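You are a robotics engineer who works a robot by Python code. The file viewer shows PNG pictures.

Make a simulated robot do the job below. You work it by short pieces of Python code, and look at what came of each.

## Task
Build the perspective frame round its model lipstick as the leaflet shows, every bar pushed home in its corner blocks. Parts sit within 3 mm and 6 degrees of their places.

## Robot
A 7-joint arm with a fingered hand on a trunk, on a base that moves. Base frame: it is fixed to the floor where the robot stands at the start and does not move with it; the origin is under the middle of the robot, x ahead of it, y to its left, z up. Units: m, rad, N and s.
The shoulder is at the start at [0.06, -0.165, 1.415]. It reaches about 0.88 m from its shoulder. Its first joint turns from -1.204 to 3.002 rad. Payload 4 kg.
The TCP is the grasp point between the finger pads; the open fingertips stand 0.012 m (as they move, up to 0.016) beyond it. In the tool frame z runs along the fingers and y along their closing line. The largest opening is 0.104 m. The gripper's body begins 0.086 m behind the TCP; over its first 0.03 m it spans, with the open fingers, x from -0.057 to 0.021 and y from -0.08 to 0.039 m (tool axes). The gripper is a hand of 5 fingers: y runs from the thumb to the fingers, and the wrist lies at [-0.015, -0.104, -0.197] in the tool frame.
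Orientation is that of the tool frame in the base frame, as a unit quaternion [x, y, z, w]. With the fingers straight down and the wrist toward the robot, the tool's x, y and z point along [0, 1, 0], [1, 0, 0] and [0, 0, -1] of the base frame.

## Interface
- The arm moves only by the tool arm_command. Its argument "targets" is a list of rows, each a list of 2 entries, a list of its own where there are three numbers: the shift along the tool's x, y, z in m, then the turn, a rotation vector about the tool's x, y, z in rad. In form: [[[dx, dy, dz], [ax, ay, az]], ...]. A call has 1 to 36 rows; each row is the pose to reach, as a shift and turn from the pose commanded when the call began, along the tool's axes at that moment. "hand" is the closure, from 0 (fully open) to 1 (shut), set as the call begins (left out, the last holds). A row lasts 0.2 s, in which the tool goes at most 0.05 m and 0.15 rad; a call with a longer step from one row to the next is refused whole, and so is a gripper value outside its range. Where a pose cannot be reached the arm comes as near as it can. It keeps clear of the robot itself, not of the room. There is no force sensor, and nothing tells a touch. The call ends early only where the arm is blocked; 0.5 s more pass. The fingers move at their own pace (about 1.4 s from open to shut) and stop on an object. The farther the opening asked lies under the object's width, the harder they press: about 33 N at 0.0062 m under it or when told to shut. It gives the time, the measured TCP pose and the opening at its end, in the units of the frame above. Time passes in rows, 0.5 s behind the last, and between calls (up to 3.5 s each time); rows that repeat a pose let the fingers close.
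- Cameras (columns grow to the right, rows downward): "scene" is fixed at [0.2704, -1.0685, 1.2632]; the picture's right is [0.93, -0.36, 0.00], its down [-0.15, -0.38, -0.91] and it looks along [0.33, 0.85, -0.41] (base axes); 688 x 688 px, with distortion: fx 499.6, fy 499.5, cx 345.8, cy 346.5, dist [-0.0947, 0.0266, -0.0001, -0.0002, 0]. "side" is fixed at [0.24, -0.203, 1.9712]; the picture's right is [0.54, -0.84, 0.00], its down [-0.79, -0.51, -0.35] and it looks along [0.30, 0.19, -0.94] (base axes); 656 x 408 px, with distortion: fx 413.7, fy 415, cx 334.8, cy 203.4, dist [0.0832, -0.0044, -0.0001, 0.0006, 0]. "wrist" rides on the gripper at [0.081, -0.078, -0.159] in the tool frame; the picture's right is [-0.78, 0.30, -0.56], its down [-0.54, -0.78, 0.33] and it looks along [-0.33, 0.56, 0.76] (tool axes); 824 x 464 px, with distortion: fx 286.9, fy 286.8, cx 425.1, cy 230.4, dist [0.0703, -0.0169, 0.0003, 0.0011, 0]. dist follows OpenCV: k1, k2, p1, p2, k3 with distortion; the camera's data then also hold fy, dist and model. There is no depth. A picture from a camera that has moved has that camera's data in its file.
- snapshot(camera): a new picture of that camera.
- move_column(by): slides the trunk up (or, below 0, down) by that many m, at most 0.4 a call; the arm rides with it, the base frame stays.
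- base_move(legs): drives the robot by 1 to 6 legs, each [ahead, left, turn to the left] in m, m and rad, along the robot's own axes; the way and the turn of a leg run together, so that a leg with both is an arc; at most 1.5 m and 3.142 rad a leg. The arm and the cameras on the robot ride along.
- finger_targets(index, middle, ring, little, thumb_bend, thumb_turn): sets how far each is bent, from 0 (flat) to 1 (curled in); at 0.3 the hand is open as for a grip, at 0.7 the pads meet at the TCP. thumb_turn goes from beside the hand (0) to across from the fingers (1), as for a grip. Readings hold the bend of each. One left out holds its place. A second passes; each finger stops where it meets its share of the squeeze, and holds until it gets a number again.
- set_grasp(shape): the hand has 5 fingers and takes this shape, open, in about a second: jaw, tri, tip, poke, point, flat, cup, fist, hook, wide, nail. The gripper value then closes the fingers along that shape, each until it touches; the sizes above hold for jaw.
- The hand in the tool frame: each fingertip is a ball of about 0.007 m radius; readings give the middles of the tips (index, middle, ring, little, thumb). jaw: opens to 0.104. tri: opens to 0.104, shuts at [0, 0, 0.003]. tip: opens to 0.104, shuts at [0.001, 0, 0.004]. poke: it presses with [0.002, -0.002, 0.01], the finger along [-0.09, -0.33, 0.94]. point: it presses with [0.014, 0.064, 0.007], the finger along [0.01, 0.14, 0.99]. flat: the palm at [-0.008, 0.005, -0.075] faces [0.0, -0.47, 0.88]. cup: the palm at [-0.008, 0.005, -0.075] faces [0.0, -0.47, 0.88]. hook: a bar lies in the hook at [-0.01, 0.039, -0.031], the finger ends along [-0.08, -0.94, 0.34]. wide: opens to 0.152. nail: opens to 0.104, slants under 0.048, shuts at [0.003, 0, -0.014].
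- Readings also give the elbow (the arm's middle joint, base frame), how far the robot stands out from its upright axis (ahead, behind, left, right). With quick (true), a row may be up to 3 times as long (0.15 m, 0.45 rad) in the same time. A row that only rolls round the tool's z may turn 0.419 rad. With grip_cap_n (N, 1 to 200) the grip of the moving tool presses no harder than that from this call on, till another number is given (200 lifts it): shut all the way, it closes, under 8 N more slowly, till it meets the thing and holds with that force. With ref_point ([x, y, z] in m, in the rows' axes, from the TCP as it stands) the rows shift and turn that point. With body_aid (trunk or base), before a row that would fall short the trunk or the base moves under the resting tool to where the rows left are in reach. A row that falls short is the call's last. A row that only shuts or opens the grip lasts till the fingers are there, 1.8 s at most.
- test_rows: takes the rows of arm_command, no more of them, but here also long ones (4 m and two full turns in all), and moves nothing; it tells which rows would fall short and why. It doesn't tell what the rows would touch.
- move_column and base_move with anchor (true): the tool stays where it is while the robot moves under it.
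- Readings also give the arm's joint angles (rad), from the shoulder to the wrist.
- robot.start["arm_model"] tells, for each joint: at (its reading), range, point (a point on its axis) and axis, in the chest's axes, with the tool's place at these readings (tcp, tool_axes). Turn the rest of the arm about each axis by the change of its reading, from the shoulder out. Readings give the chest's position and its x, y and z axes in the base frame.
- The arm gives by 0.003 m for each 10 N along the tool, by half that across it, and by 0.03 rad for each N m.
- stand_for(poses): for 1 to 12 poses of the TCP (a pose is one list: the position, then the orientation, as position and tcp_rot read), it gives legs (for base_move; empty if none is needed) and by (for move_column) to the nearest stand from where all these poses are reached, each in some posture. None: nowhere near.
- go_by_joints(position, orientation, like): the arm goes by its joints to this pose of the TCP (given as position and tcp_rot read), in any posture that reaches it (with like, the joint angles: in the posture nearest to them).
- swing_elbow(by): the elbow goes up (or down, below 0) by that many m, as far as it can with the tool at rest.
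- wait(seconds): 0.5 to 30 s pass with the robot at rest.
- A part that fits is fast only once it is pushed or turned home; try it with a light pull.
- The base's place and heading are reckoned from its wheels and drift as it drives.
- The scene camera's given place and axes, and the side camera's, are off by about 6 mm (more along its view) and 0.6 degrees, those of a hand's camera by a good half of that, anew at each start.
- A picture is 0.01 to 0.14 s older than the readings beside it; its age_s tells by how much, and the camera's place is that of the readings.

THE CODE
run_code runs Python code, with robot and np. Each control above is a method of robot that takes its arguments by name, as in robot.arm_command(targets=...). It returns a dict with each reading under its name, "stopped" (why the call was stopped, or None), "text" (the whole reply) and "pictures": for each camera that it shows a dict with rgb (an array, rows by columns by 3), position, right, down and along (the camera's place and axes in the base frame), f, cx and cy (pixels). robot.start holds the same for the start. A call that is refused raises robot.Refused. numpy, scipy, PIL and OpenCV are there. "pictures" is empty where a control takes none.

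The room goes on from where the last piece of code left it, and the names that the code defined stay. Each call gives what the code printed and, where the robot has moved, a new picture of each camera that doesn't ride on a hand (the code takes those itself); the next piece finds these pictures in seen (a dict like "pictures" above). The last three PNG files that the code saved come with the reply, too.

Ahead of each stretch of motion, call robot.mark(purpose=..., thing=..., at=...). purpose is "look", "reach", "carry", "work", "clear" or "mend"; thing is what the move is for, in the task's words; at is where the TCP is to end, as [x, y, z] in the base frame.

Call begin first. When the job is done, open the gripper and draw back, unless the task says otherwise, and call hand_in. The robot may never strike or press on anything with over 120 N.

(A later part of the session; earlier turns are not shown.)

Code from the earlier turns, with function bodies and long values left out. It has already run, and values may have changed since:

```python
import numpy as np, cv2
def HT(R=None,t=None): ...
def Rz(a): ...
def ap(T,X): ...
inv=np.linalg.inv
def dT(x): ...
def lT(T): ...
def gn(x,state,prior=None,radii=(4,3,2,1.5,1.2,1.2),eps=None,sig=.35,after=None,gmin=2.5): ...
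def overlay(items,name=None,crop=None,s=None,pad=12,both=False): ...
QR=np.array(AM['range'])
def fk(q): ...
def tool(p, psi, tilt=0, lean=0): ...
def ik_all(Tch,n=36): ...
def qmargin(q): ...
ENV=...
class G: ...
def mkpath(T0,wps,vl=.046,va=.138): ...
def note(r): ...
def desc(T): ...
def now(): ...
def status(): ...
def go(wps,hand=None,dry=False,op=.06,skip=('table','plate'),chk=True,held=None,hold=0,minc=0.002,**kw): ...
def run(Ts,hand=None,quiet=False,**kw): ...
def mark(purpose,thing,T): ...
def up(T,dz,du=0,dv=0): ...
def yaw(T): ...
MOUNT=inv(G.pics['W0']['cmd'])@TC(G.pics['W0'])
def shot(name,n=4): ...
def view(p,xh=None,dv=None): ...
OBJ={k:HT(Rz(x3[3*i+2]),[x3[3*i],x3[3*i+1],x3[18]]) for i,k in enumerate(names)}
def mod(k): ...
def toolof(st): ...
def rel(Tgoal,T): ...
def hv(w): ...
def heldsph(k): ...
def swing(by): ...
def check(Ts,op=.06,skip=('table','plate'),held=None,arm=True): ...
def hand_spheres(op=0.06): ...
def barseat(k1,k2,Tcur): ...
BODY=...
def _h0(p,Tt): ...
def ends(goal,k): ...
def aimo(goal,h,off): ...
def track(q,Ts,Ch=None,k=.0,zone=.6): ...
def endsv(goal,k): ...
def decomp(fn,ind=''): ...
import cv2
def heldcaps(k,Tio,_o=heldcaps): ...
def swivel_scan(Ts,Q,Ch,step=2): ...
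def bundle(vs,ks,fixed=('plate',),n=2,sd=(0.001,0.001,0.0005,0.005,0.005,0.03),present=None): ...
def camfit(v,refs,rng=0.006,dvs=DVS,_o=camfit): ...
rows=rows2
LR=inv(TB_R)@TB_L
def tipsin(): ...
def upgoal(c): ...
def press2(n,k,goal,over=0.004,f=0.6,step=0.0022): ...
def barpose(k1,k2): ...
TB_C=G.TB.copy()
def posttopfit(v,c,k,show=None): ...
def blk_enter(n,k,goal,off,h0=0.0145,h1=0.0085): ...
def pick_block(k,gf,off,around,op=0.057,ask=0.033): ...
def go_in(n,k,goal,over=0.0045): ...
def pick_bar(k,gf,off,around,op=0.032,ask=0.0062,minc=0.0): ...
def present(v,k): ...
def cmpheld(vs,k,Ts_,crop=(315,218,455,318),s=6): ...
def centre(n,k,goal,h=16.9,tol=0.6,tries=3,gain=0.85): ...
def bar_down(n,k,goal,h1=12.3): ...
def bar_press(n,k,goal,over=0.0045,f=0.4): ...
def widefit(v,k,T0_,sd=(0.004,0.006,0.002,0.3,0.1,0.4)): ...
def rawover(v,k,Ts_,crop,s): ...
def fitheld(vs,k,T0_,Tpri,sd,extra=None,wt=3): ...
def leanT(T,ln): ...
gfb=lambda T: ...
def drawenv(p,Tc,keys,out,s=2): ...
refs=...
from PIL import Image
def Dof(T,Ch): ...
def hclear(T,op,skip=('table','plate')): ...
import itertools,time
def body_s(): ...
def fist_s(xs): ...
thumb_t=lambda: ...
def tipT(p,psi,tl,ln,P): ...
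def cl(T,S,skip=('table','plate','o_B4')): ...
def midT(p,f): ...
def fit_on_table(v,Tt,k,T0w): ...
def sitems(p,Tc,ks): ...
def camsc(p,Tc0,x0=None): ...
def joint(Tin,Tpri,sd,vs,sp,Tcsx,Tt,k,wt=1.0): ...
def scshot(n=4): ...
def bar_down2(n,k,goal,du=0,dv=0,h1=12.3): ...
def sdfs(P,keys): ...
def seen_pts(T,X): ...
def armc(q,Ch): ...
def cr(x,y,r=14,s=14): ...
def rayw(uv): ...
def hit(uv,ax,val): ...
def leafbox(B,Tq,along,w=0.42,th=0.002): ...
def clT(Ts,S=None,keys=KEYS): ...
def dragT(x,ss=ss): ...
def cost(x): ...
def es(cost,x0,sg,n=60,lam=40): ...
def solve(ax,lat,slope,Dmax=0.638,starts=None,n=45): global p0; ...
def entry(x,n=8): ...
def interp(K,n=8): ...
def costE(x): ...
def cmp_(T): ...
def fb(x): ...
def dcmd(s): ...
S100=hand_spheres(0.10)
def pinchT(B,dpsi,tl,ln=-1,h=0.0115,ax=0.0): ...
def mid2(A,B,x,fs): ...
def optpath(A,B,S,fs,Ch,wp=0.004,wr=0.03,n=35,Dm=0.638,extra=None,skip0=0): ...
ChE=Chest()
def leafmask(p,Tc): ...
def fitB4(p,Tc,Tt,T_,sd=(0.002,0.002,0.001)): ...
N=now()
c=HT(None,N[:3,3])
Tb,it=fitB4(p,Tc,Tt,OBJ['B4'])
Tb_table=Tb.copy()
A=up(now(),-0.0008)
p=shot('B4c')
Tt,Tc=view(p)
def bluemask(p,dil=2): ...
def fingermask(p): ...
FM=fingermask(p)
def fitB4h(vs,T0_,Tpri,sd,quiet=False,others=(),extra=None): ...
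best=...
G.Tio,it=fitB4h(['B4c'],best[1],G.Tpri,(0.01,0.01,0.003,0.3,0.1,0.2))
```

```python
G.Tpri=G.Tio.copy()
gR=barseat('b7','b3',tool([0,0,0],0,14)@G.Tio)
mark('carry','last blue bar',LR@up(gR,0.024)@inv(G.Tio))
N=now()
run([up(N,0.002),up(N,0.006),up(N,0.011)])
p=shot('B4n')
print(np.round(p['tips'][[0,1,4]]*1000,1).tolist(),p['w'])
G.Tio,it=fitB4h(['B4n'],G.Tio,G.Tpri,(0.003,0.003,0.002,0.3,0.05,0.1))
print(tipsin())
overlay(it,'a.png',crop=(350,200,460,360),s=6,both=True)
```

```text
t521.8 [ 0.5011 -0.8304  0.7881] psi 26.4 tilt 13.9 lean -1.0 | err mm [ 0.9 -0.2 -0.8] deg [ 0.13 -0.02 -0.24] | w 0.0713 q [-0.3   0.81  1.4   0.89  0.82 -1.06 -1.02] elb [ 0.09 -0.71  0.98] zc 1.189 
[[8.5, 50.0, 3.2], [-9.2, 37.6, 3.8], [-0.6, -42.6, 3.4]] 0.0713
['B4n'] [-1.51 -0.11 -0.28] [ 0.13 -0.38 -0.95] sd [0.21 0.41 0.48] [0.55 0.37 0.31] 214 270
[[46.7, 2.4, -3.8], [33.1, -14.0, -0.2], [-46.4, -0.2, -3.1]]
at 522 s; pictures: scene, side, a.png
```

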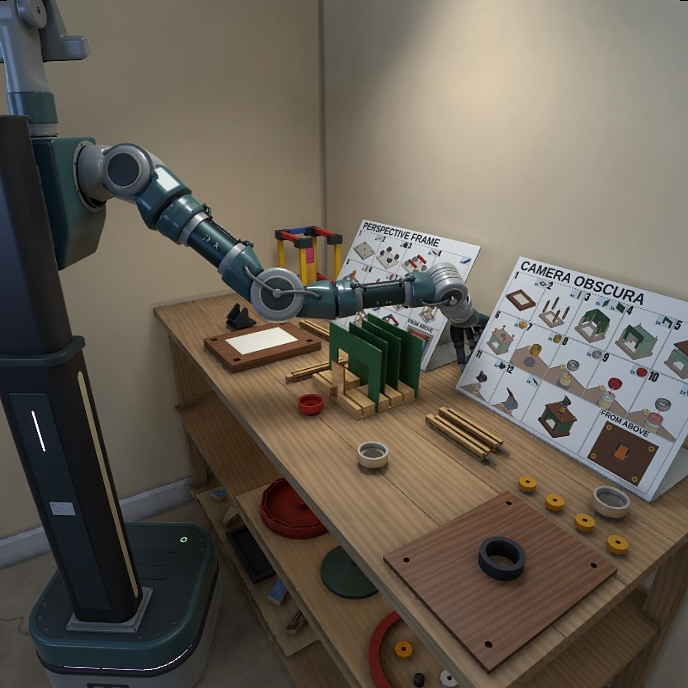

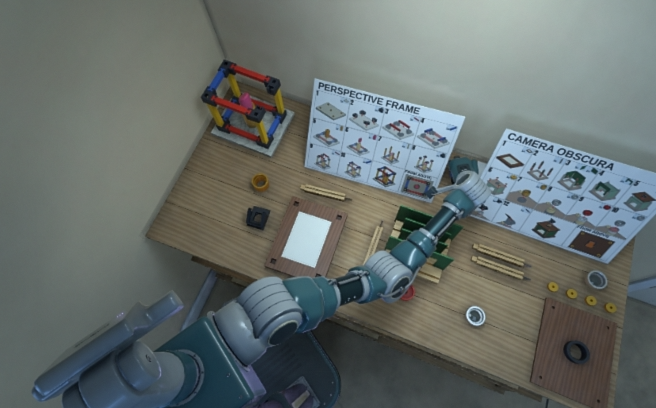

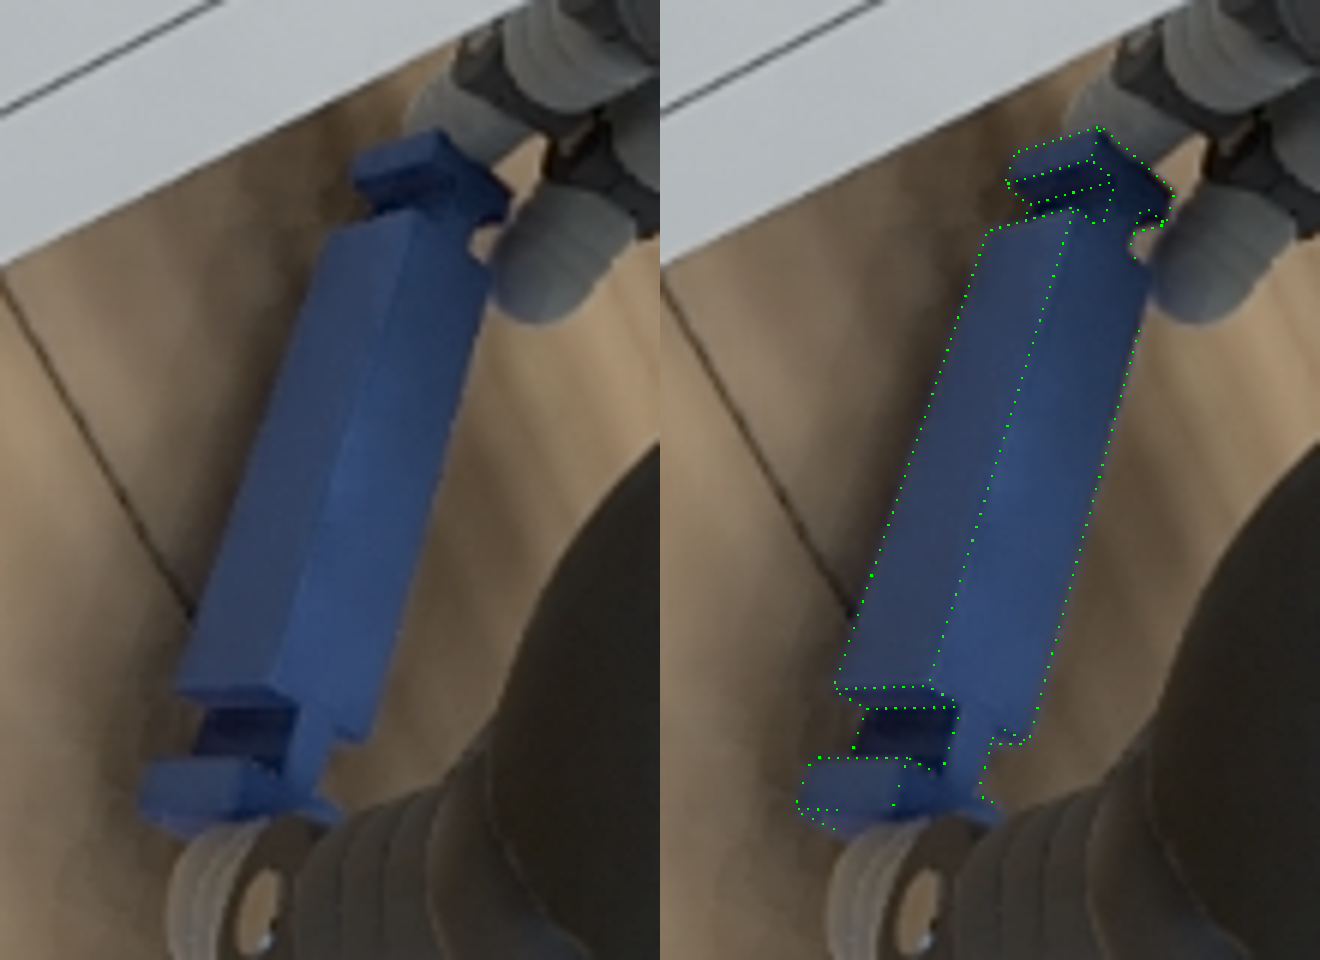

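```python
G.Tpri=G.Tio.copy(); N=now()
ENV.pop('o_B4',None)
SH4=np.r_[hand_spheres(0.08),heldsph('B4')]
Hx=tool([0.42,-0.835,0.885],14,12,0)
Kx=optpath(N,Hx,SH4,(0.3,0.62),ChE,n=40)
Tover=LR@up(gR,0.040)@inv(G.Tio); print(desc(Tover),Dof(Tover,ChE))
for m2,m3 in itertools.product(([0.39,-0.74,0.935],),([0.39,-0.52,0.95],[0.37,-0.50,0.92],[0.40,-0.5,0.98])):
    wps=[(Kx[1],0.012,0.3),(Kx[2],0.012,0.4),(Kx[3],0.02,0.7),(tool(m2,8,13,0),0.05,1.0),(tool(m3,0,13,0),0.08,1.0),(tool([0.425,-0.32,1.01],-5,14,-1),0.05,1.0),(Tover,0,0.7)]
    Ts=mkpath(N,wps); print(np.round(clT(Ts,SH4).min(0)*1000).astype(int))
    check(Ts[6:],0.08,('table','plate'),heldsph('B4'))
```

```text
[[3.8, 2.1, -2.3, -0.3, 3.1, 1.3], [-1.4, 5.6, 2.1, -1.2, -0.0, 0.5]]
[12 11 11 10 11 11 10 10  8  7  8  9 11 12 13 12 14 15 16 18 20 23 27 30] [1 1 1 1 1 0 0 0 0 1 0 0 0 1 0 0 0 0 0 0 0 0 0 0]
[ 0.4539 -0.2228  0.9992] psi -5.2 tilt 14.4 lean -0.7 0.5656688597299931
[ 11  11   8   9  13  16  24  24  31  37  44  44  42  41  38  36  33  30  36  53  78  95 102]
  rows 17 hand [('o_b7', 0.023), ('o_b7y', 0.024), ('leaf1', 0.024)] arm [('green0', 0.062)] marg 0.06 D 0.38..0.565 q2max 1.14 q6max -1.40 qend [ 1.1  0.8 -0.7  1.2  0.3 -1.9  1. ]
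[ 11  11   8   9  13  17  23  26  31  32  37  45  44  42  40  37  34  31  36  53  77  95 102]
  rows 17 hand [('leaf1', 0.023), ('o_b7', 0.023), ('o_b7y', 0.024)] arm [('green0', 0.063)] marg 0.04 D 0.37..0.565 q2max 1.10 q6max -1.41 qend [ 1.1  0.8 -0.6  1.2  0.3 -1.9  0.9]
[ 11  11   8   9  13  16  24  24  32  41  47  47  46  45  43  40  35  31  36  53  78  95 102]
  rows 17 hand [('o_b7', 0.023), ('o_b7y', 0.024), ('leaf1', 0.024)] arm [('green0', 0.069)] marg 0.06 D 0.38..0.565 q2max 1.20 q6max -1.40 qend [ 1.1  0.8 -0.7  1.2  0.3 -1.9  1. ]
at 522 s; pictures: none, as the robot has not moved
```

```python
print(np.round(QR,2).tolist())
print(decomp(swivel_scan)); print(decomp(swing))
Tseat=LR@up(gR,0.011)@inv(G.Tio)
for dz in (0,0.06,0.12):
    Ch=up(ChE,dz)
    sol=ik_all(inv(Ch)@Tseat)
    print('dz',dz,'D',round(Dof(Tseat,Ch),3))
    for s,q in sol:
        if q[5]<0 and abs(s)<1.7 and int(round(np.degrees(s)))%20==0 and q[1]<1.6: print('   ',int(round(np.degrees(s))),np.round(q,2),round(qmargin(q),2),np.round(ap(Ch,fk(q)[1][3]),2))
wps=[(Kx[1],0.012,0.3),(Kx[2],0.012,0.4),(Kx[3],0.02,0.7),(tool([0.39,-0.74,0.935],8,13,0),0.05,1.0),(tool([0.40,-0.5,0.97],0,13,0),0.08,1.0),(tool([0.425,-0.32,1.01],-5,14,-1),0.05,1.0),(Tover,0,0.7)]
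Ts=mkpath(N,wps); Q=track(G.q,Ts+[Tseat]); print(np.round(Q[6:],2))
```

```text
[[-1.15, 2.97], [-0.4, 2.57], [-2.57, 2.57], [0.03, 2.51], [-2.86, 2.86], [-2.01, 2.01], [-3.0, 3.0]]
def swivel_scan (Ts, Q, Ch, step=2) : out=[]; L58:; for in list(zip(Ts,Q))[::step] (end L822); _=it; T=_0; q=_1; e0=ap(Ch,fk(q)[1][3]); row=[]; L174:; for in ik_all((inv(Ch)@T)) (end L606); _=it; s_=_0; qq=_1; if (qq[5]>0) TRUE->L232; if (qmargin(qq)<0) FALSE->L236; L232:; ->L174; L236:; e=ap(Ch,fk(qq)[1][3]); if (e[2]<(e0[2]+0.02)) TRUE->L324; ->L174; L324:; if (np.linalg.norm((e-e0))<0.17) TRUE->L402; ->L174; L402:; c_=clear(apS(Ch,arm_spheres(qq))); k=min(c_,key=c_.get); row.append((round(c_[k],3),k,np.round(e,2))); ->L174; L606:; ik_all((inv(Ch)@T)); if row TRUE->L630; ->L58; L630:; w=min(row,key=<<lambda>>); out.append(w[0]); CALL_INTRINSIC_1; print(*['  ',np.round(T[(:3,3)],2),'pred',np.round(e0,2),'worst']+w,**); ->L58; L822:; list(zip(Ts,Q))[::step]; return min(out)
   def <lambda> ('x',) : return x[0]
None
def swing (by) : r=robot.swing_elbow(by=by); note(r); status(); return r
None
dz 0 D 0.566
    -80 [ 1.44  0.93 -1.43  1.21  0.79 -1.66  1.27] 0.35 [ 0.24 -0.48  1.16]
    -60 [ 1.16  0.85 -0.92  1.21  0.48 -1.78  1.1 ] 0.23 [ 0.23 -0.47  1.11]
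    -40 [ 0.98  0.71 -0.5   1.21  0.14 -1.84  0.9 ] 0.17 [ 0.21 -0.45  1.06]
    -20 [ 0.91  0.52 -0.17  1.21 -0.2  -1.84  0.69] 0.17 [ 0.18 -0.41  1.02]
    0 [ 0.9   0.33  0.13  1.21 -0.52 -1.76  0.5 ] 0.24 [ 0.14 -0.37  1.01]
    20 [ 0.96  0.15  0.41  1.21 -0.83 -1.64  0.34] 0.37 [ 0.11 -0.32  1.01]
    40 [ 1.06 -0.02  0.69  1.21 -1.11 -1.47  0.22] 0.39 [ 0.07 -0.28  1.04]
    60 [ 1.2  -0.14  1.    1.21 -1.38 -1.28  0.16] 0.26 [ 0.05 -0.24  1.08]
    80 [ 1.38 -0.22  1.32  1.21 -1.66 -1.07  0.15] 0.18 [ 0.03 -0.22  1.13]
dz 0.06 D 0.572
    -80 [ 1.3   0.9  -1.37  1.17  0.73 -1.58  1.31] 0.42 [ 0.24 -0.48  1.19]
    -60 [ 1.04  0.82 -0.88  1.17  0.43 -1.69  1.14] 0.32 [ 0.22 -0.47  1.14]
    -40 [ 0.88  0.68 -0.48  1.17  0.11 -1.74  0.95] 0.26 [ 0.2  -0.45  1.09]
    -20 [ 0.81  0.5  -0.14  1.17 -0.21 -1.73  0.75] 0.27 [ 0.16 -0.42  1.06]
    0 [ 0.81  0.31  0.15  1.17 -0.52 -1.66  0.56] 0.34 [ 0.13 -0.38  1.04]
    20 [ 0.87  0.13  0.44  1.17 -0.81 -1.54  0.41] 0.47 [ 0.09 -0.33  1.05]
    40 [ 0.97 -0.02  0.73  1.17 -1.09 -1.38  0.29] 0.38 [ 0.06 -0.29  1.07]
    60 [ 1.12 -0.14  1.03  1.17 -1.36 -1.19  0.22] 0.26 [ 0.04 -0.25  1.11]
    80 [ 1.29 -0.21  1.36  1.17 -1.64 -0.99  0.21] 0.19 [ 0.03 -0.23  1.16]
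dz 0.12 D 0.584
    -80 [ 1.18  0.86 -1.33  1.1   0.67 -1.49  1.34] 0.52 [ 0.23 -0.47  1.22]
    -60 [ 0.95  0.78 -0.86  1.1   0.38 -1.59  1.18] 0.42 [ 0.21 -0.47  1.17]
    -40 [ 0.81  0.64 -0.47  1.1   0.08 -1.63  1.  ] 0.38 [ 0.18 -0.45  1.13]
    -20 [ 0.74  0.47 -0.13  1.1  -0.23 -1.61  0.81] 0.39 [ 0.15 -0.42  1.1 ]
    0 [ 0.75  0.29  0.17  1.1  -0.53 -1.54  0.64] 0.46 [ 0.12 -0.38  1.08]
    20 [ 0.8   0.12  0.46  1.1  -0.81 -1.43  0.49] 0.53 [ 0.08 -0.34  1.09]
    40 [ 0.9  -0.02  0.75  1.1  -1.08 -1.28  0.38] 0.38 [ 0.06 -0.3   1.11]
    60 [ 1.04 -0.13  1.07  1.1  -1.35 -1.1   0.31] 0.27 [ 0.04 -0.26  1.15]
    80 [ 1.21 -0.19  1.4   1.1  -1.64 -0.92  0.29] 0.21 [ 0.04 -0.24  1.19]
[[-0.43  0.63  1.55  1.5   0.66 -1.4  -0.56]
 [-0.41  0.6   1.51  1.67  0.6  -1.48 -0.42]
 [-0.39  0.58  1.44  1.81  0.54 -1.57 -0.28]
 [-0.37  0.6   1.34  1.92  0.48 -1.64 -0.13]
 [-0.34  0.63  1.22  1.98  0.42 -1.69  0.01]
 [-0.3   0.68  1.09  2.01  0.38 -1.75  0.16]
 [-0.27  0.75  0.94  2.02  0.35 -1.8   0.32]
 [-0.22  0.85  0.78  2.01  0.36 -1.85  0.5 ]
 [-0.13  0.98  0.59  1.98  0.4  -1.88  0.68]
 [ 0.03  1.1   0.33  1.92  0.47 -1.9   0.85]
 [ 0.33  1.17 -0.03  1.83  0.52 -1.91  0.97]
 [ 0.67  1.15 -0.37  1.72  0.52 -1.94  1.03]
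 [ 0.87  1.07 -0.55  1.61  0.49 -1.95  1.04]
 [ 0.96  0.98 -0.61  1.5   0.43 -1.94  1.02]
 [ 1.03  0.89 -0.66  1.38  0.37 -1.92  0.99]
 [ 1.09  0.82 -0.69  1.27  0.33 -1.88  0.98]
 [ 1.11  0.79 -0.7   1.21  0.32 -1.87  0.97]
 [ 1.06  0.79 -0.7   1.21  0.32 -1.82  1.01]]
at 522 s; pictures: none, as the robot has not moved
```

```python
for ps,ln,z3 in ((14,-6,0.94),(14,-10,0.95),(20,-8,0.94),(10,-10,0.94)):
    wps=[(Kx[1],0.012,0.3),(Kx[2],0.012,0.4),(Kx[3],0.02,0.7),(tool([0.395,-0.74,0.93],14,12,ln*0.4),0.05,1.0),(tool([0.39,-0.5,z3],ps,11,ln),0.08,1.0),(tool([0.425,-0.32,1.003],ps*0.3,12,ln*0.8),0.05,1.0),(Tover,0,0.7)]
    Ts=mkpath(N,wps); print(ps,ln,z3,np.round(clT(Ts,SH4).min(0)*1000).astype(int))
    check(Ts[6:],0.08,('table','plate'),heldsph('B4'))
    if (ps,ln)==(14,-10): Tsel=Ts
print(robot.test_rows(targets=rows(N,Tsel))['text'])
```

```text
14 -6 0.94 [ 11  11   8   9  13  16  23  23  31  33  37  42  41  40  38  36  33  31  38  57  80  95 102]
  rows 17 hand [('leaf1', 0.023), ('o_b7', 0.023), ('o_b7y', 0.023)] arm [('green0', 0.063)] marg 0.08 D 0.36..0.565 q2max 0.80 q6max -1.40 qend [ 1.   0.6 -0.3  1.2 -0.1 -1.9  0.7]
14 -10 0.95 [ 11  11   8   9  13  16  23  23  31  33  37  45  46  45  44  41  36  33  39  58  81  95 102]
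  rows 17 hand [('leaf1', 0.023), ('o_b7', 0.023), ('o_b7y', 0.023)] arm [('green0', 0.069)] marg 0.11 D 0.35..0.565 q2max 0.70 q6max -1.40 qend [ 1.   0.5 -0.1  1.2 -0.3 -1.9  0.6]
20 -8 0.94 [ 11  11   8   9  13  16  23  23  31  33  36  42  42  41  39  37  34  31  39  58  81  95 102]
  rows 17 hand [('leaf1', 0.023), ('o_b7', 0.023), ('o_b7y', 0.023)] arm [('green0', 0.067)] marg 0.10 D 0.36..0.565 q2max 0.75 q6max -1.40 qend [ 1.   0.5 -0.2  1.2 -0.2 -1.9  0.7]
10 -10 0.94 [ 11  11   8   9  13  16  23  23  31  32  36  43  42  41  39  37  34  32  39  57  80  95 102]
  rows 17 hand [('leaf1', 0.023), ('o_b7', 0.023), ('o_b7y', 0.023)] arm [('wood', 0.073)] marg 0.11 D 0.35..0.565 q2max 0.65 q6max -1.40 qend [ 1.   0.5 -0.1  1.2 -0.3 -1.9  0.6]
every row is in reach
fingertips at the last pose, as now bent (base frame): [[0.768, 0.389, 0.994], [0.757, 0.37, 0.997], [0.714, 0.365, 1.064], [0.714, 0.355, 1.073], [0.677, 0.369, 0.995]]
at 522 s; pictures: scene, side
```

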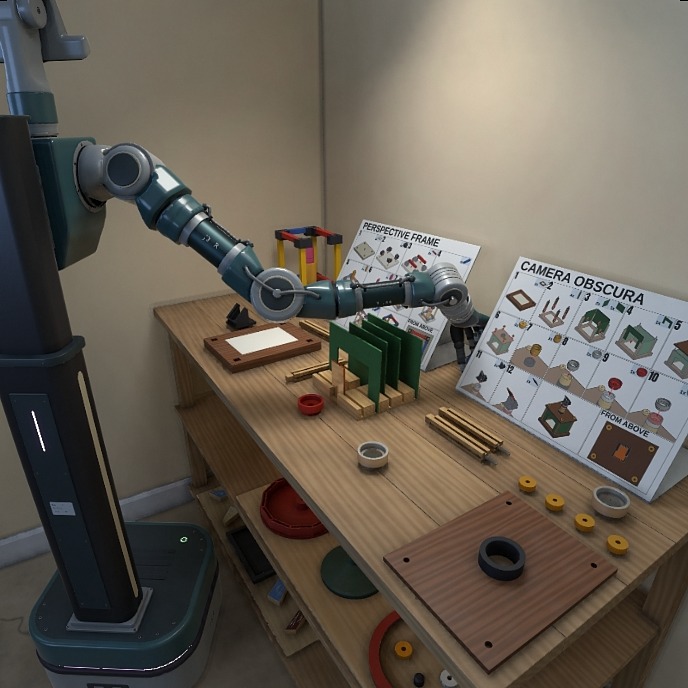

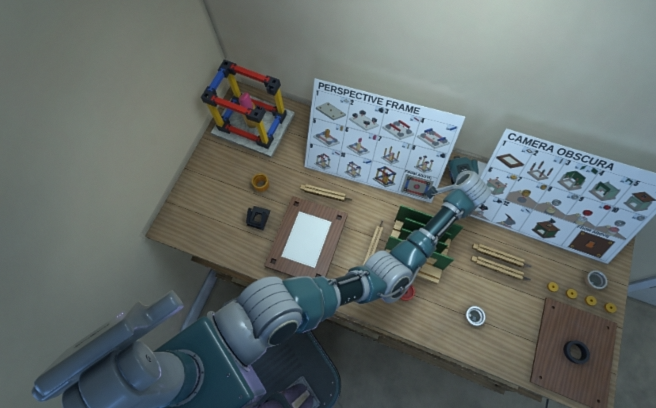

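```python
run(Tsel+[Tsel[-1]])
G.TB=TB_C@HT(None,[-0.00094,-0.00047,0])
if 'B3' not in refs: refs=refs+['B3']
p=shot('B4o'); status()
print(np.round(p['tips'][[0,1,4]]*1000,1).tolist(),p['w'])
p['held']=heldcaps('B4',G.Tio)
st=camfit('B4o',refs,rng=0.015); G.Tt=toolof(st); print(desc(G.Tt),rel(now(),G.Tt),G.info)
overlay(st,'a.png',crop=(60,40,560,464),s=3)
G.Tio,it=fitB4h(['B4o'],G.Tio,G.Tpri,(0.003,0.003,0.002,0.3,0.05,0.1))
print(tipsin())
overlay(it,'b.png',crop=(350,200,460,360),s=6,both=True)
```

```text
t527.9 [ 0.4545 -0.2245  0.9989] psi -5.0 tilt 14.5 lean -0.5 | err mm [ 0.6 -1.7 -0.3] deg [-0.11  0.23  0.25] | w 0.0689 q [ 0.94  0.48 -0.06  1.24 -0.3  -1.87  0.58] elb [ 0.17 -0.39  1.03] zc 1.188 
t527.9 [ 0.4643 -0.2238  0.9989] psi -5.6 tilt 14.5 lean -0.5 | err mm [ 0.6 -1.7 -0.3] deg [-0.1   0.23  0.25] | w 0.0689 q [ 0.94  0.48 -0.06  1.24 -0.3  -1.87  0.58] elb [ 0.18 -0.39  1.03] zc 1.188 
[[10.5, 49.9, 3.7], [-9.0, 36.3, 3.8], [-1.3, -43.5, 2.5]] 0.0689
[ 0.4602 -0.2237  0.9983] psi -5.3 tilt 14.2 lean -0.5 (array([-3.51, -1.66, -0.88]), array([0.18, 0.25, 0.48])) {'n': 3615, 'N': 4116, 'inl': 2633, 'med': 0.282, 'sd': array([0.    , 0.    , 0.    , 0.0002, 0.0002, 0.0002])}
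['B4o'] [ 1.11  0.03 -0.31] [0.96 0.07 1.28] sd [0.2  0.37 0.45] [0.43 0.36 0.29] 227 276
[[45.7, 3.1, -4.5], [30.4, -14.5, 0.4], [-48.4, 0.4, -1.8]]
at 528 s; pictures: scene, side, a.png, b.png
```

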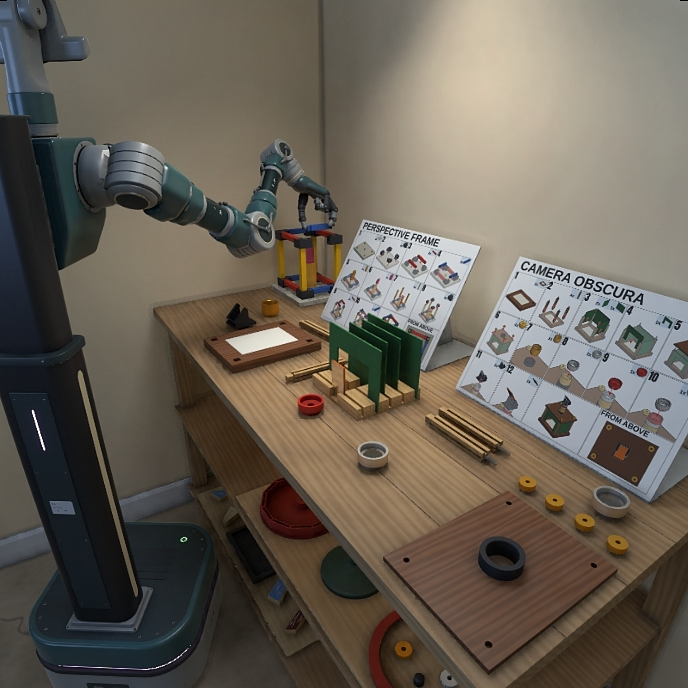

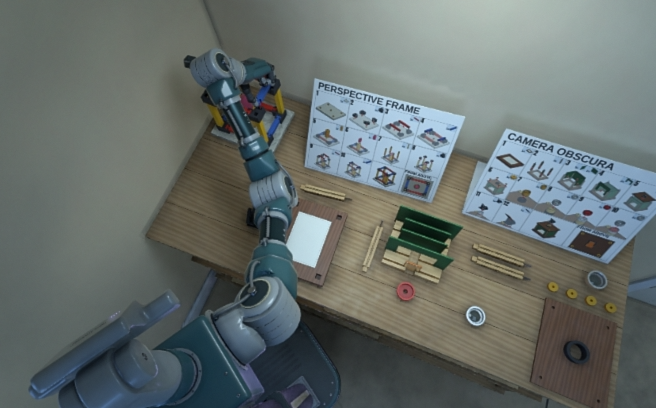

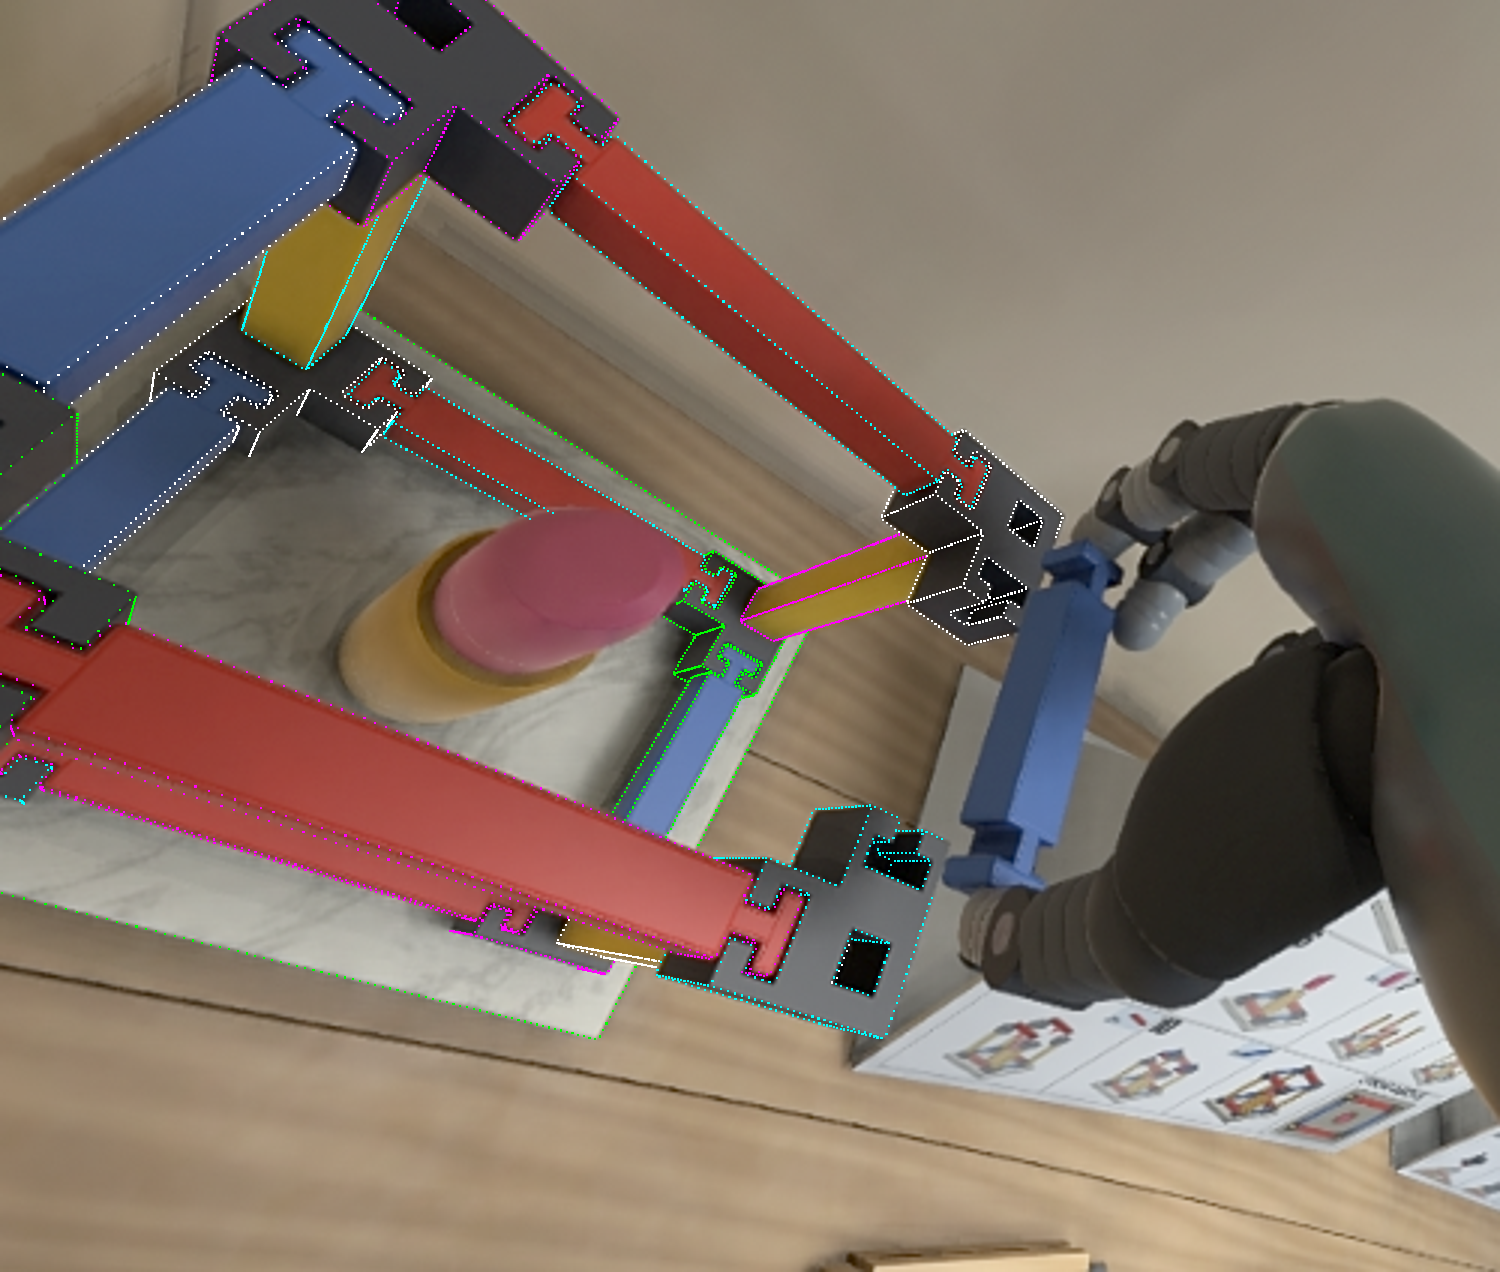

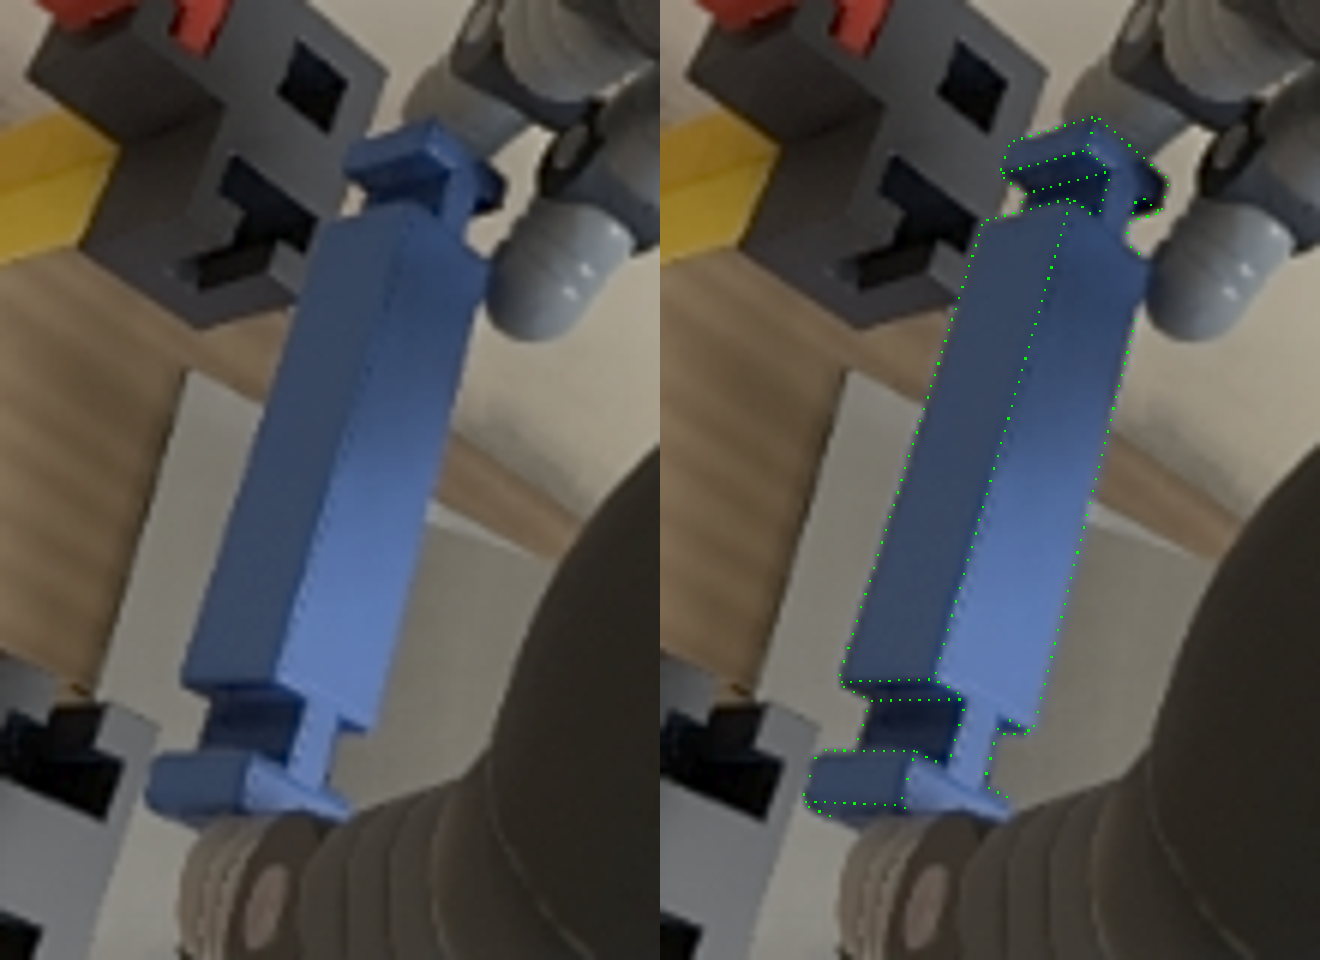

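```python
bundle(['B4o'],['b7','b3'],fixed=('plate','b1','b4','b5','b6','R1','R2','B1','B2','Y1','Y2','Y3','Y4','b2','b8','R3','R4','B3'),n=1,sd=(0.0007,0.0007,0.0003,0.004,0.004,0.015))
goal=barseat('b7','b3',G.Tt@G.Tio); print(goal[:3,3],yaw(goal),G.span,mod('B4').par())
def see4(n,new=True,show='a.png',sd=(0.003,0.003,0.002,0.3,0.05,0.1),occl=True):
    p=shot(n) if new else G.pics[n]
    p['held']=heldcaps('B4',G.Tio)
    st=camfit(n,refs,rng=0.008); G.Tt=toolof(st)
    ot=[(mod(j),inv(G.Tt)@OBJ[j]) for j in ('b7','b3')] if occl else ()
    G.Tio,it=fitB4h([n],G.Tio,G.Tpri,sd,others=ot)
    G.off=rel(goal@HT(None,G.ref),G.Tt@G.Tio@HT(None,G.ref)); G.tc=rel(now(),G.Tt)[0]
    print(' ',n,'part-goal',*G.off,'| tool-cmd',G.tc,'w',p['w'],'tips',tipsin()); ends(goal,'B4')
    a=[dict(s) for s in st if s['k'] in ('b7','b3')]+[dict(p=p,Tc=st[0]['Tc'],m=mod('B4'),T=G.Tt@G.Tio,caps=[],mask=BODY|FM,others=[(mod(j),OBJ[j]) for j in ('b7','b3')])]
    if show: overlay(a,show,crop=(335,175,475,385),s=5,both=True)
see4('B4o',new=False); print(decomp(endsv))
```

```text
pass 0 [2631, 4117]
   b7 [-0.02 -0.12  0.03] [-0.31  0.16 -0.19] 268 344;   b3 [ 0.07 -0.3   0.07] [-0.28 -0.02 -0.12] 239 335;
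[ 0.4676 -0.2208  0.9585] -1.9810916018582623 0.07828948451383441 {'b': np.float64(29.5), 'n': np.float64(36.05), 'e': np.float64(41.75), 'w': np.float64(7.94), 'nw': np.float64(2.98), 'H': np.float64(15.57), 'rr': np.float64(1.12), 'hw': np.float64(7.7)}
['B4o'] [ 1.11  0.03 -0.31] [0.96 0.07 1.28] sd [0.2  0.37 0.45] [0.43 0.36 0.29] 227 276
  B4o part-goal [-2.57 -1.11 38.86] [1.15 0.35 1.8 ] | tool-cmd [-3.53 -1.69 -0.79] w 0.0689 tips [[45.7, 3.1, -4.5], [30.4, -14.5, 0.4], [-48.4, 0.4, -1.8]]
    ends near [-2.5  0.1 38.6] far [-2.6 -2.3 39.1]
def endsv (goal, k) : e=((mod(k).par()['e']/1000)-0.003); T=(G.Tt@G.Tio); s=np.sign(G.Tio[(0, 0)]); L260:; for in (s,-s) (end L346); x=it; append ((ap(T,[(x*e),0,-0.0155])-ap(goal,[(x*e),0,-0.0155]))*1000); ->L260; L346:; (s,-s); x=x; return np.array([]); !SWAP; !SWAP; x=?
None
at 528 s; pictures: a.png
```

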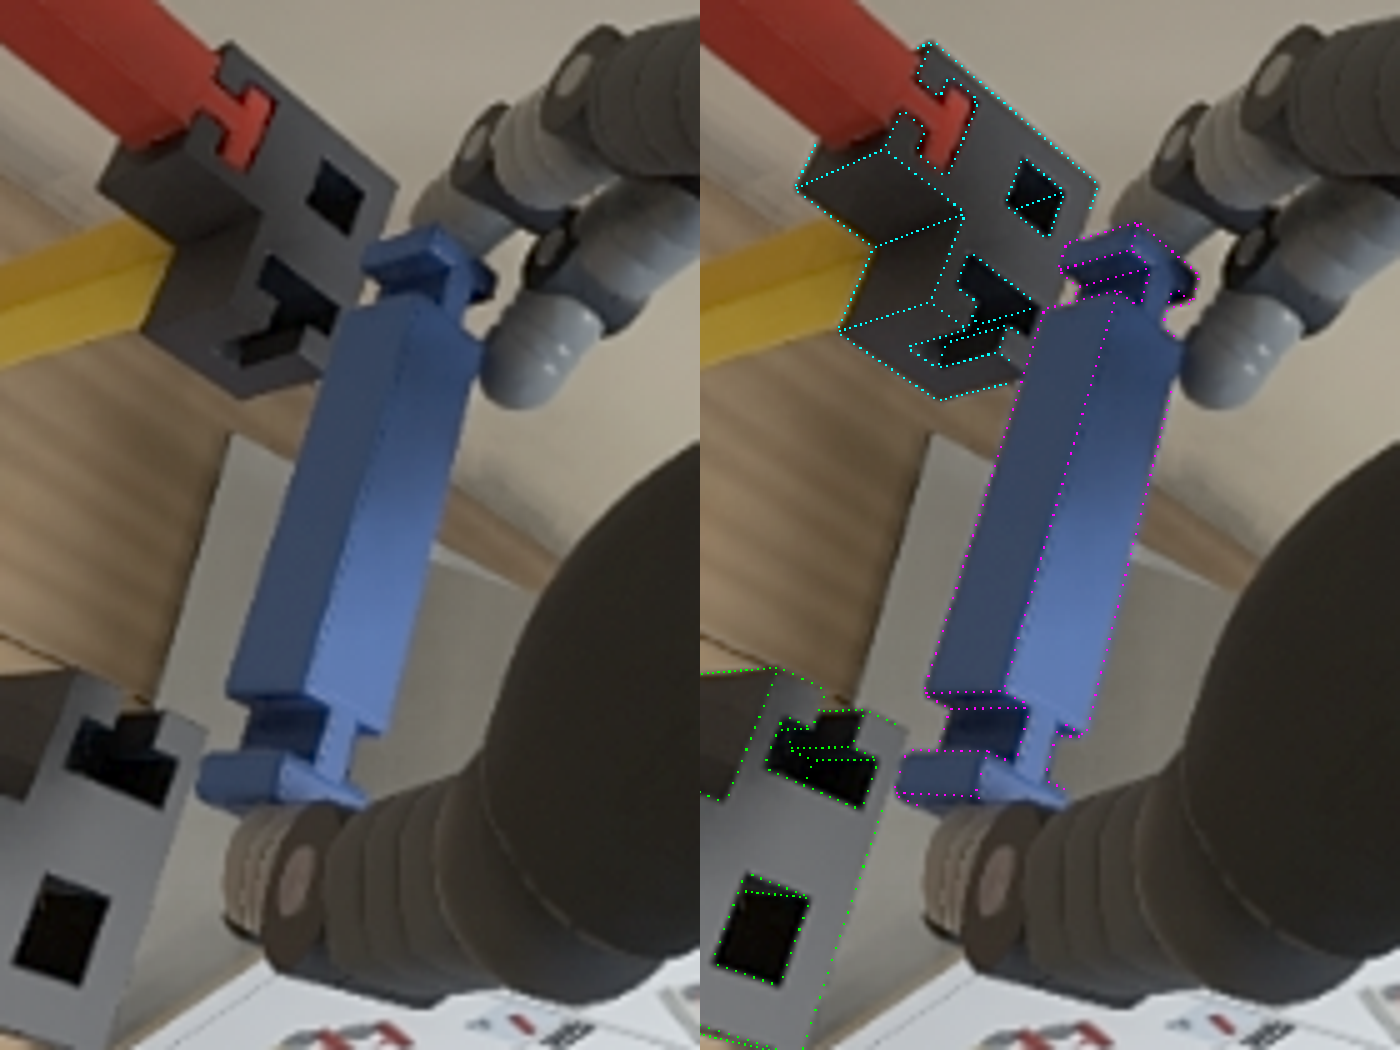

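```python
Tio_o=G.Tio.copy()
G.Tio=G.Tpri@dT(lT(inv(G.Tpri)@Tio_o)*0.7)
A=aimo(goal,0.0192,[-3.6,-1.3,-0.8])
mark('carry','last blue bar',up(A,-0.008))
go([(up(A,0.009),0.006,0.4),(A,0,0.2)],op=0.08,skip=('table','plate'),hold=0,minc=0.001)
p=shot('B4p0'); print(p['w'],np.round(p['tips'][[0,1,4]]*1000,1).tolist())
note(robot.finger_targets(little=1.0)); status()
see4('B4p')
```

```text
rows 3 hand [('o_b7', 0.009), ('o_b7y', 0.009), ('o_b3y', 0.009)] arm [('wallL', 0.125)] marg 0.14 D 0.57..0.568 q2max 0.47 q6max -1.85 qend [ 0.9  0.5 -0.1  1.2 -0.3 -1.8  0.6]
t529.0 [ 0.4671 -0.2226  0.981 ] psi -7.1 tilt 15.0 lean -1.2 | err mm [ 0.6 -1.7  1.6] deg [ 0.18 -0.03  0.12] | w 0.0706 q [ 0.92  0.47 -0.07  1.2  -0.32 -1.84  0.62] elb [ 0.18 -0.39  1.02] zc 1.188 
0.0706 [[8.2, 49.9, 3.5], [-8.1, 36.5, 2.7], [-1.3, -43.5, 2.5]]
t529.9 [ 0.467  -0.2227  0.981 ] psi -7.1 tilt 15.0 lean -1.2 | err mm [ 0.5 -1.8  1.6] deg [ 0.18 -0.03  0.12] | w 0.0784 q [ 0.92  0.47 -0.07  1.2  -0.32 -1.84  0.62] elb [ 0.18 -0.39  1.02] zc 1.188 
['B4p'] [ 0.84 -0.46 -0.58] [ 1.18 -0.24  0.94] sd [0.19 0.37 0.44] [0.42 0.35 0.29] 242 276
  B4p part-goal [ 0.99 -0.54 18.28] [ 0.45 -0.56  0.02] | tool-cmd [-2.81 -1.47 -1.39] w 0.0784 tips [[45.7, 1.7, -3.7], [31.0, -13.5, 2.0], [-48.1, 0.6, -1.3]]
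    ends near [ 1.  -0.5 18.6] far [ 1.  -0.6 17.9]
at 530 s; pictures: scene, side, a.png
```

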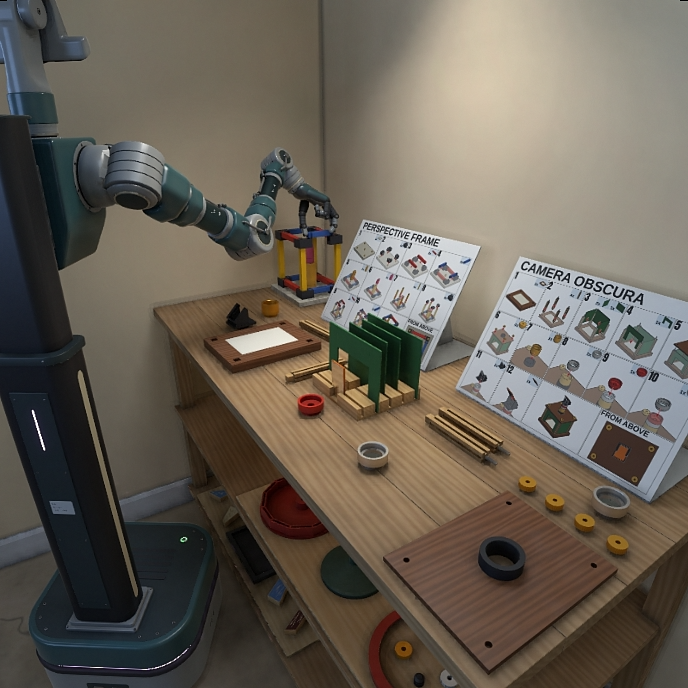

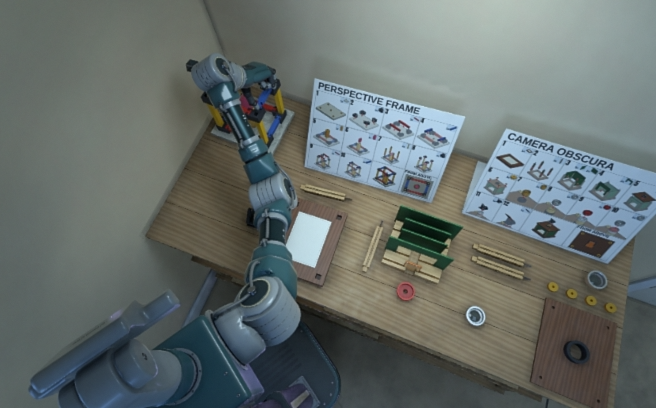

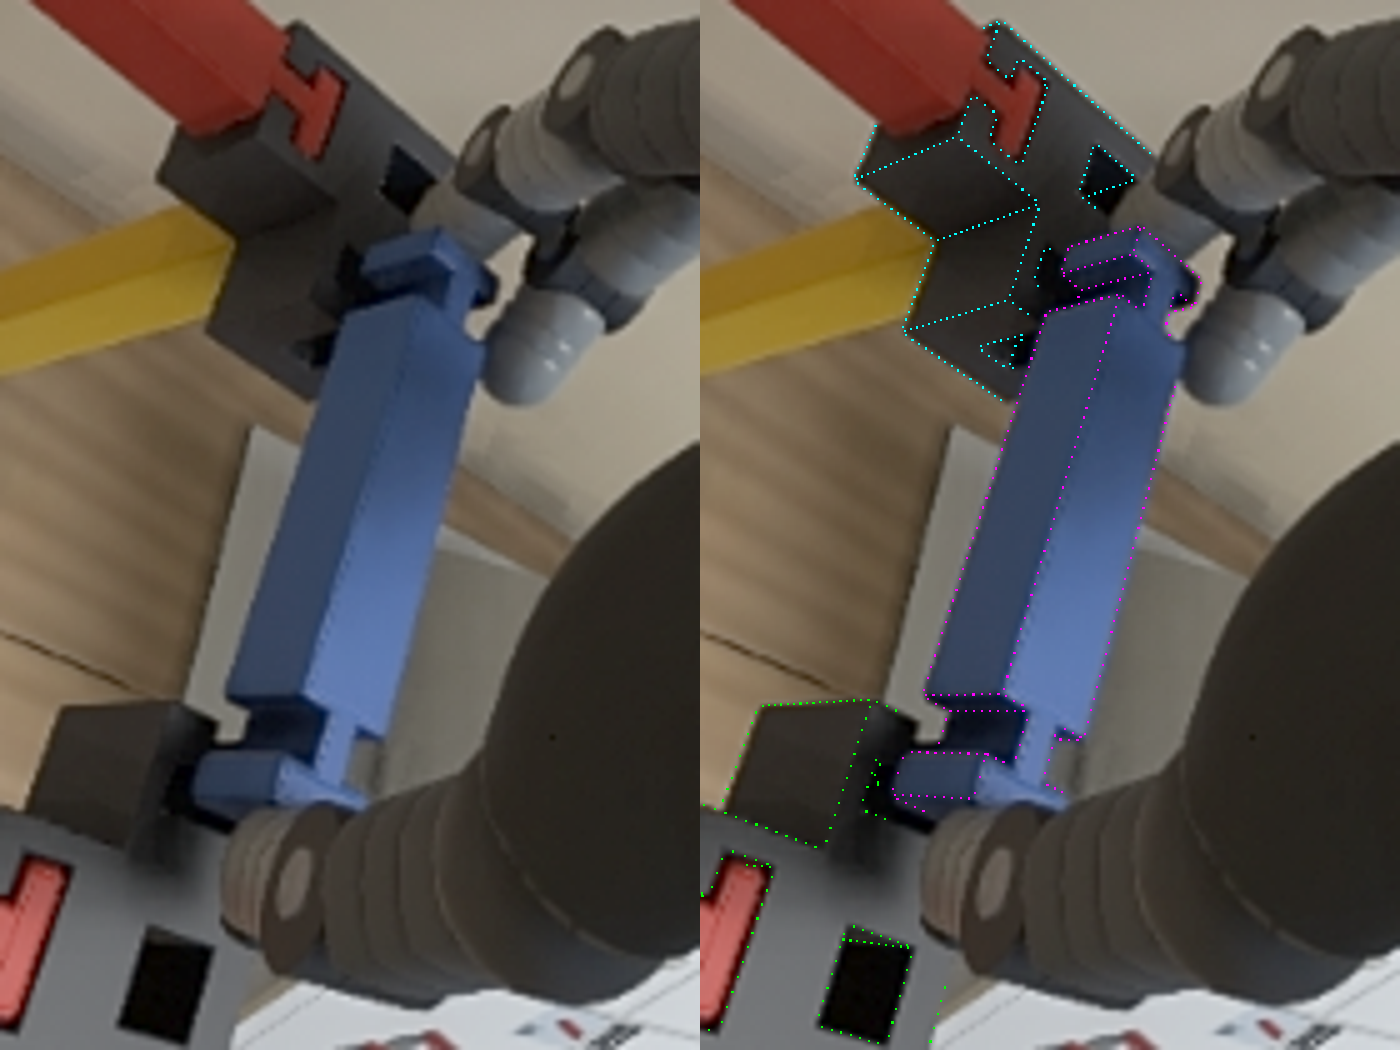

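```python
G.Tpri=G.Tio.copy()
A=up(now(),-0.0013,-0.0008,0.0004)
run([A,A],quiet=True); status()
see4('B4q',sd=(0.001,0.001,0.0005,0.02,0.01,0.02))
```

```text
t530.4 [ 0.4668 -0.2223  0.9794] psi -7.1 tilt 15.0 lean -1.2 | err mm [ 1.1 -1.7  1.3] deg [ 0.18 -0.03  0.12] | w 0.0784 q [ 0.92  0.47 -0.07  1.2  -0.32 -1.84  0.62] elb [ 0.17 -0.39  1.02] zc 1.188 
['B4q'] [ 0.01 -0.02 -0.03] [ 0.05 -0.02  0.01] sd [0.14 0.26 0.3 ] [0.39 0.25 0.22] 244 276
  B4q part-goal [ 0.5   0.19 17.18] [ 0.52 -0.59  0.02] | tool-cmd [-2.52 -1.14 -1.17] w 0.0784 tips [[45.7, 1.7, -3.7], [31.0, -13.5, 2.0], [-48.1, 0.7, -1.2]]
    ends near [ 0.5  0.2 17.6] far [ 0.5  0.2 16.8]
at 530 s; pictures: scene, side, a.png
```

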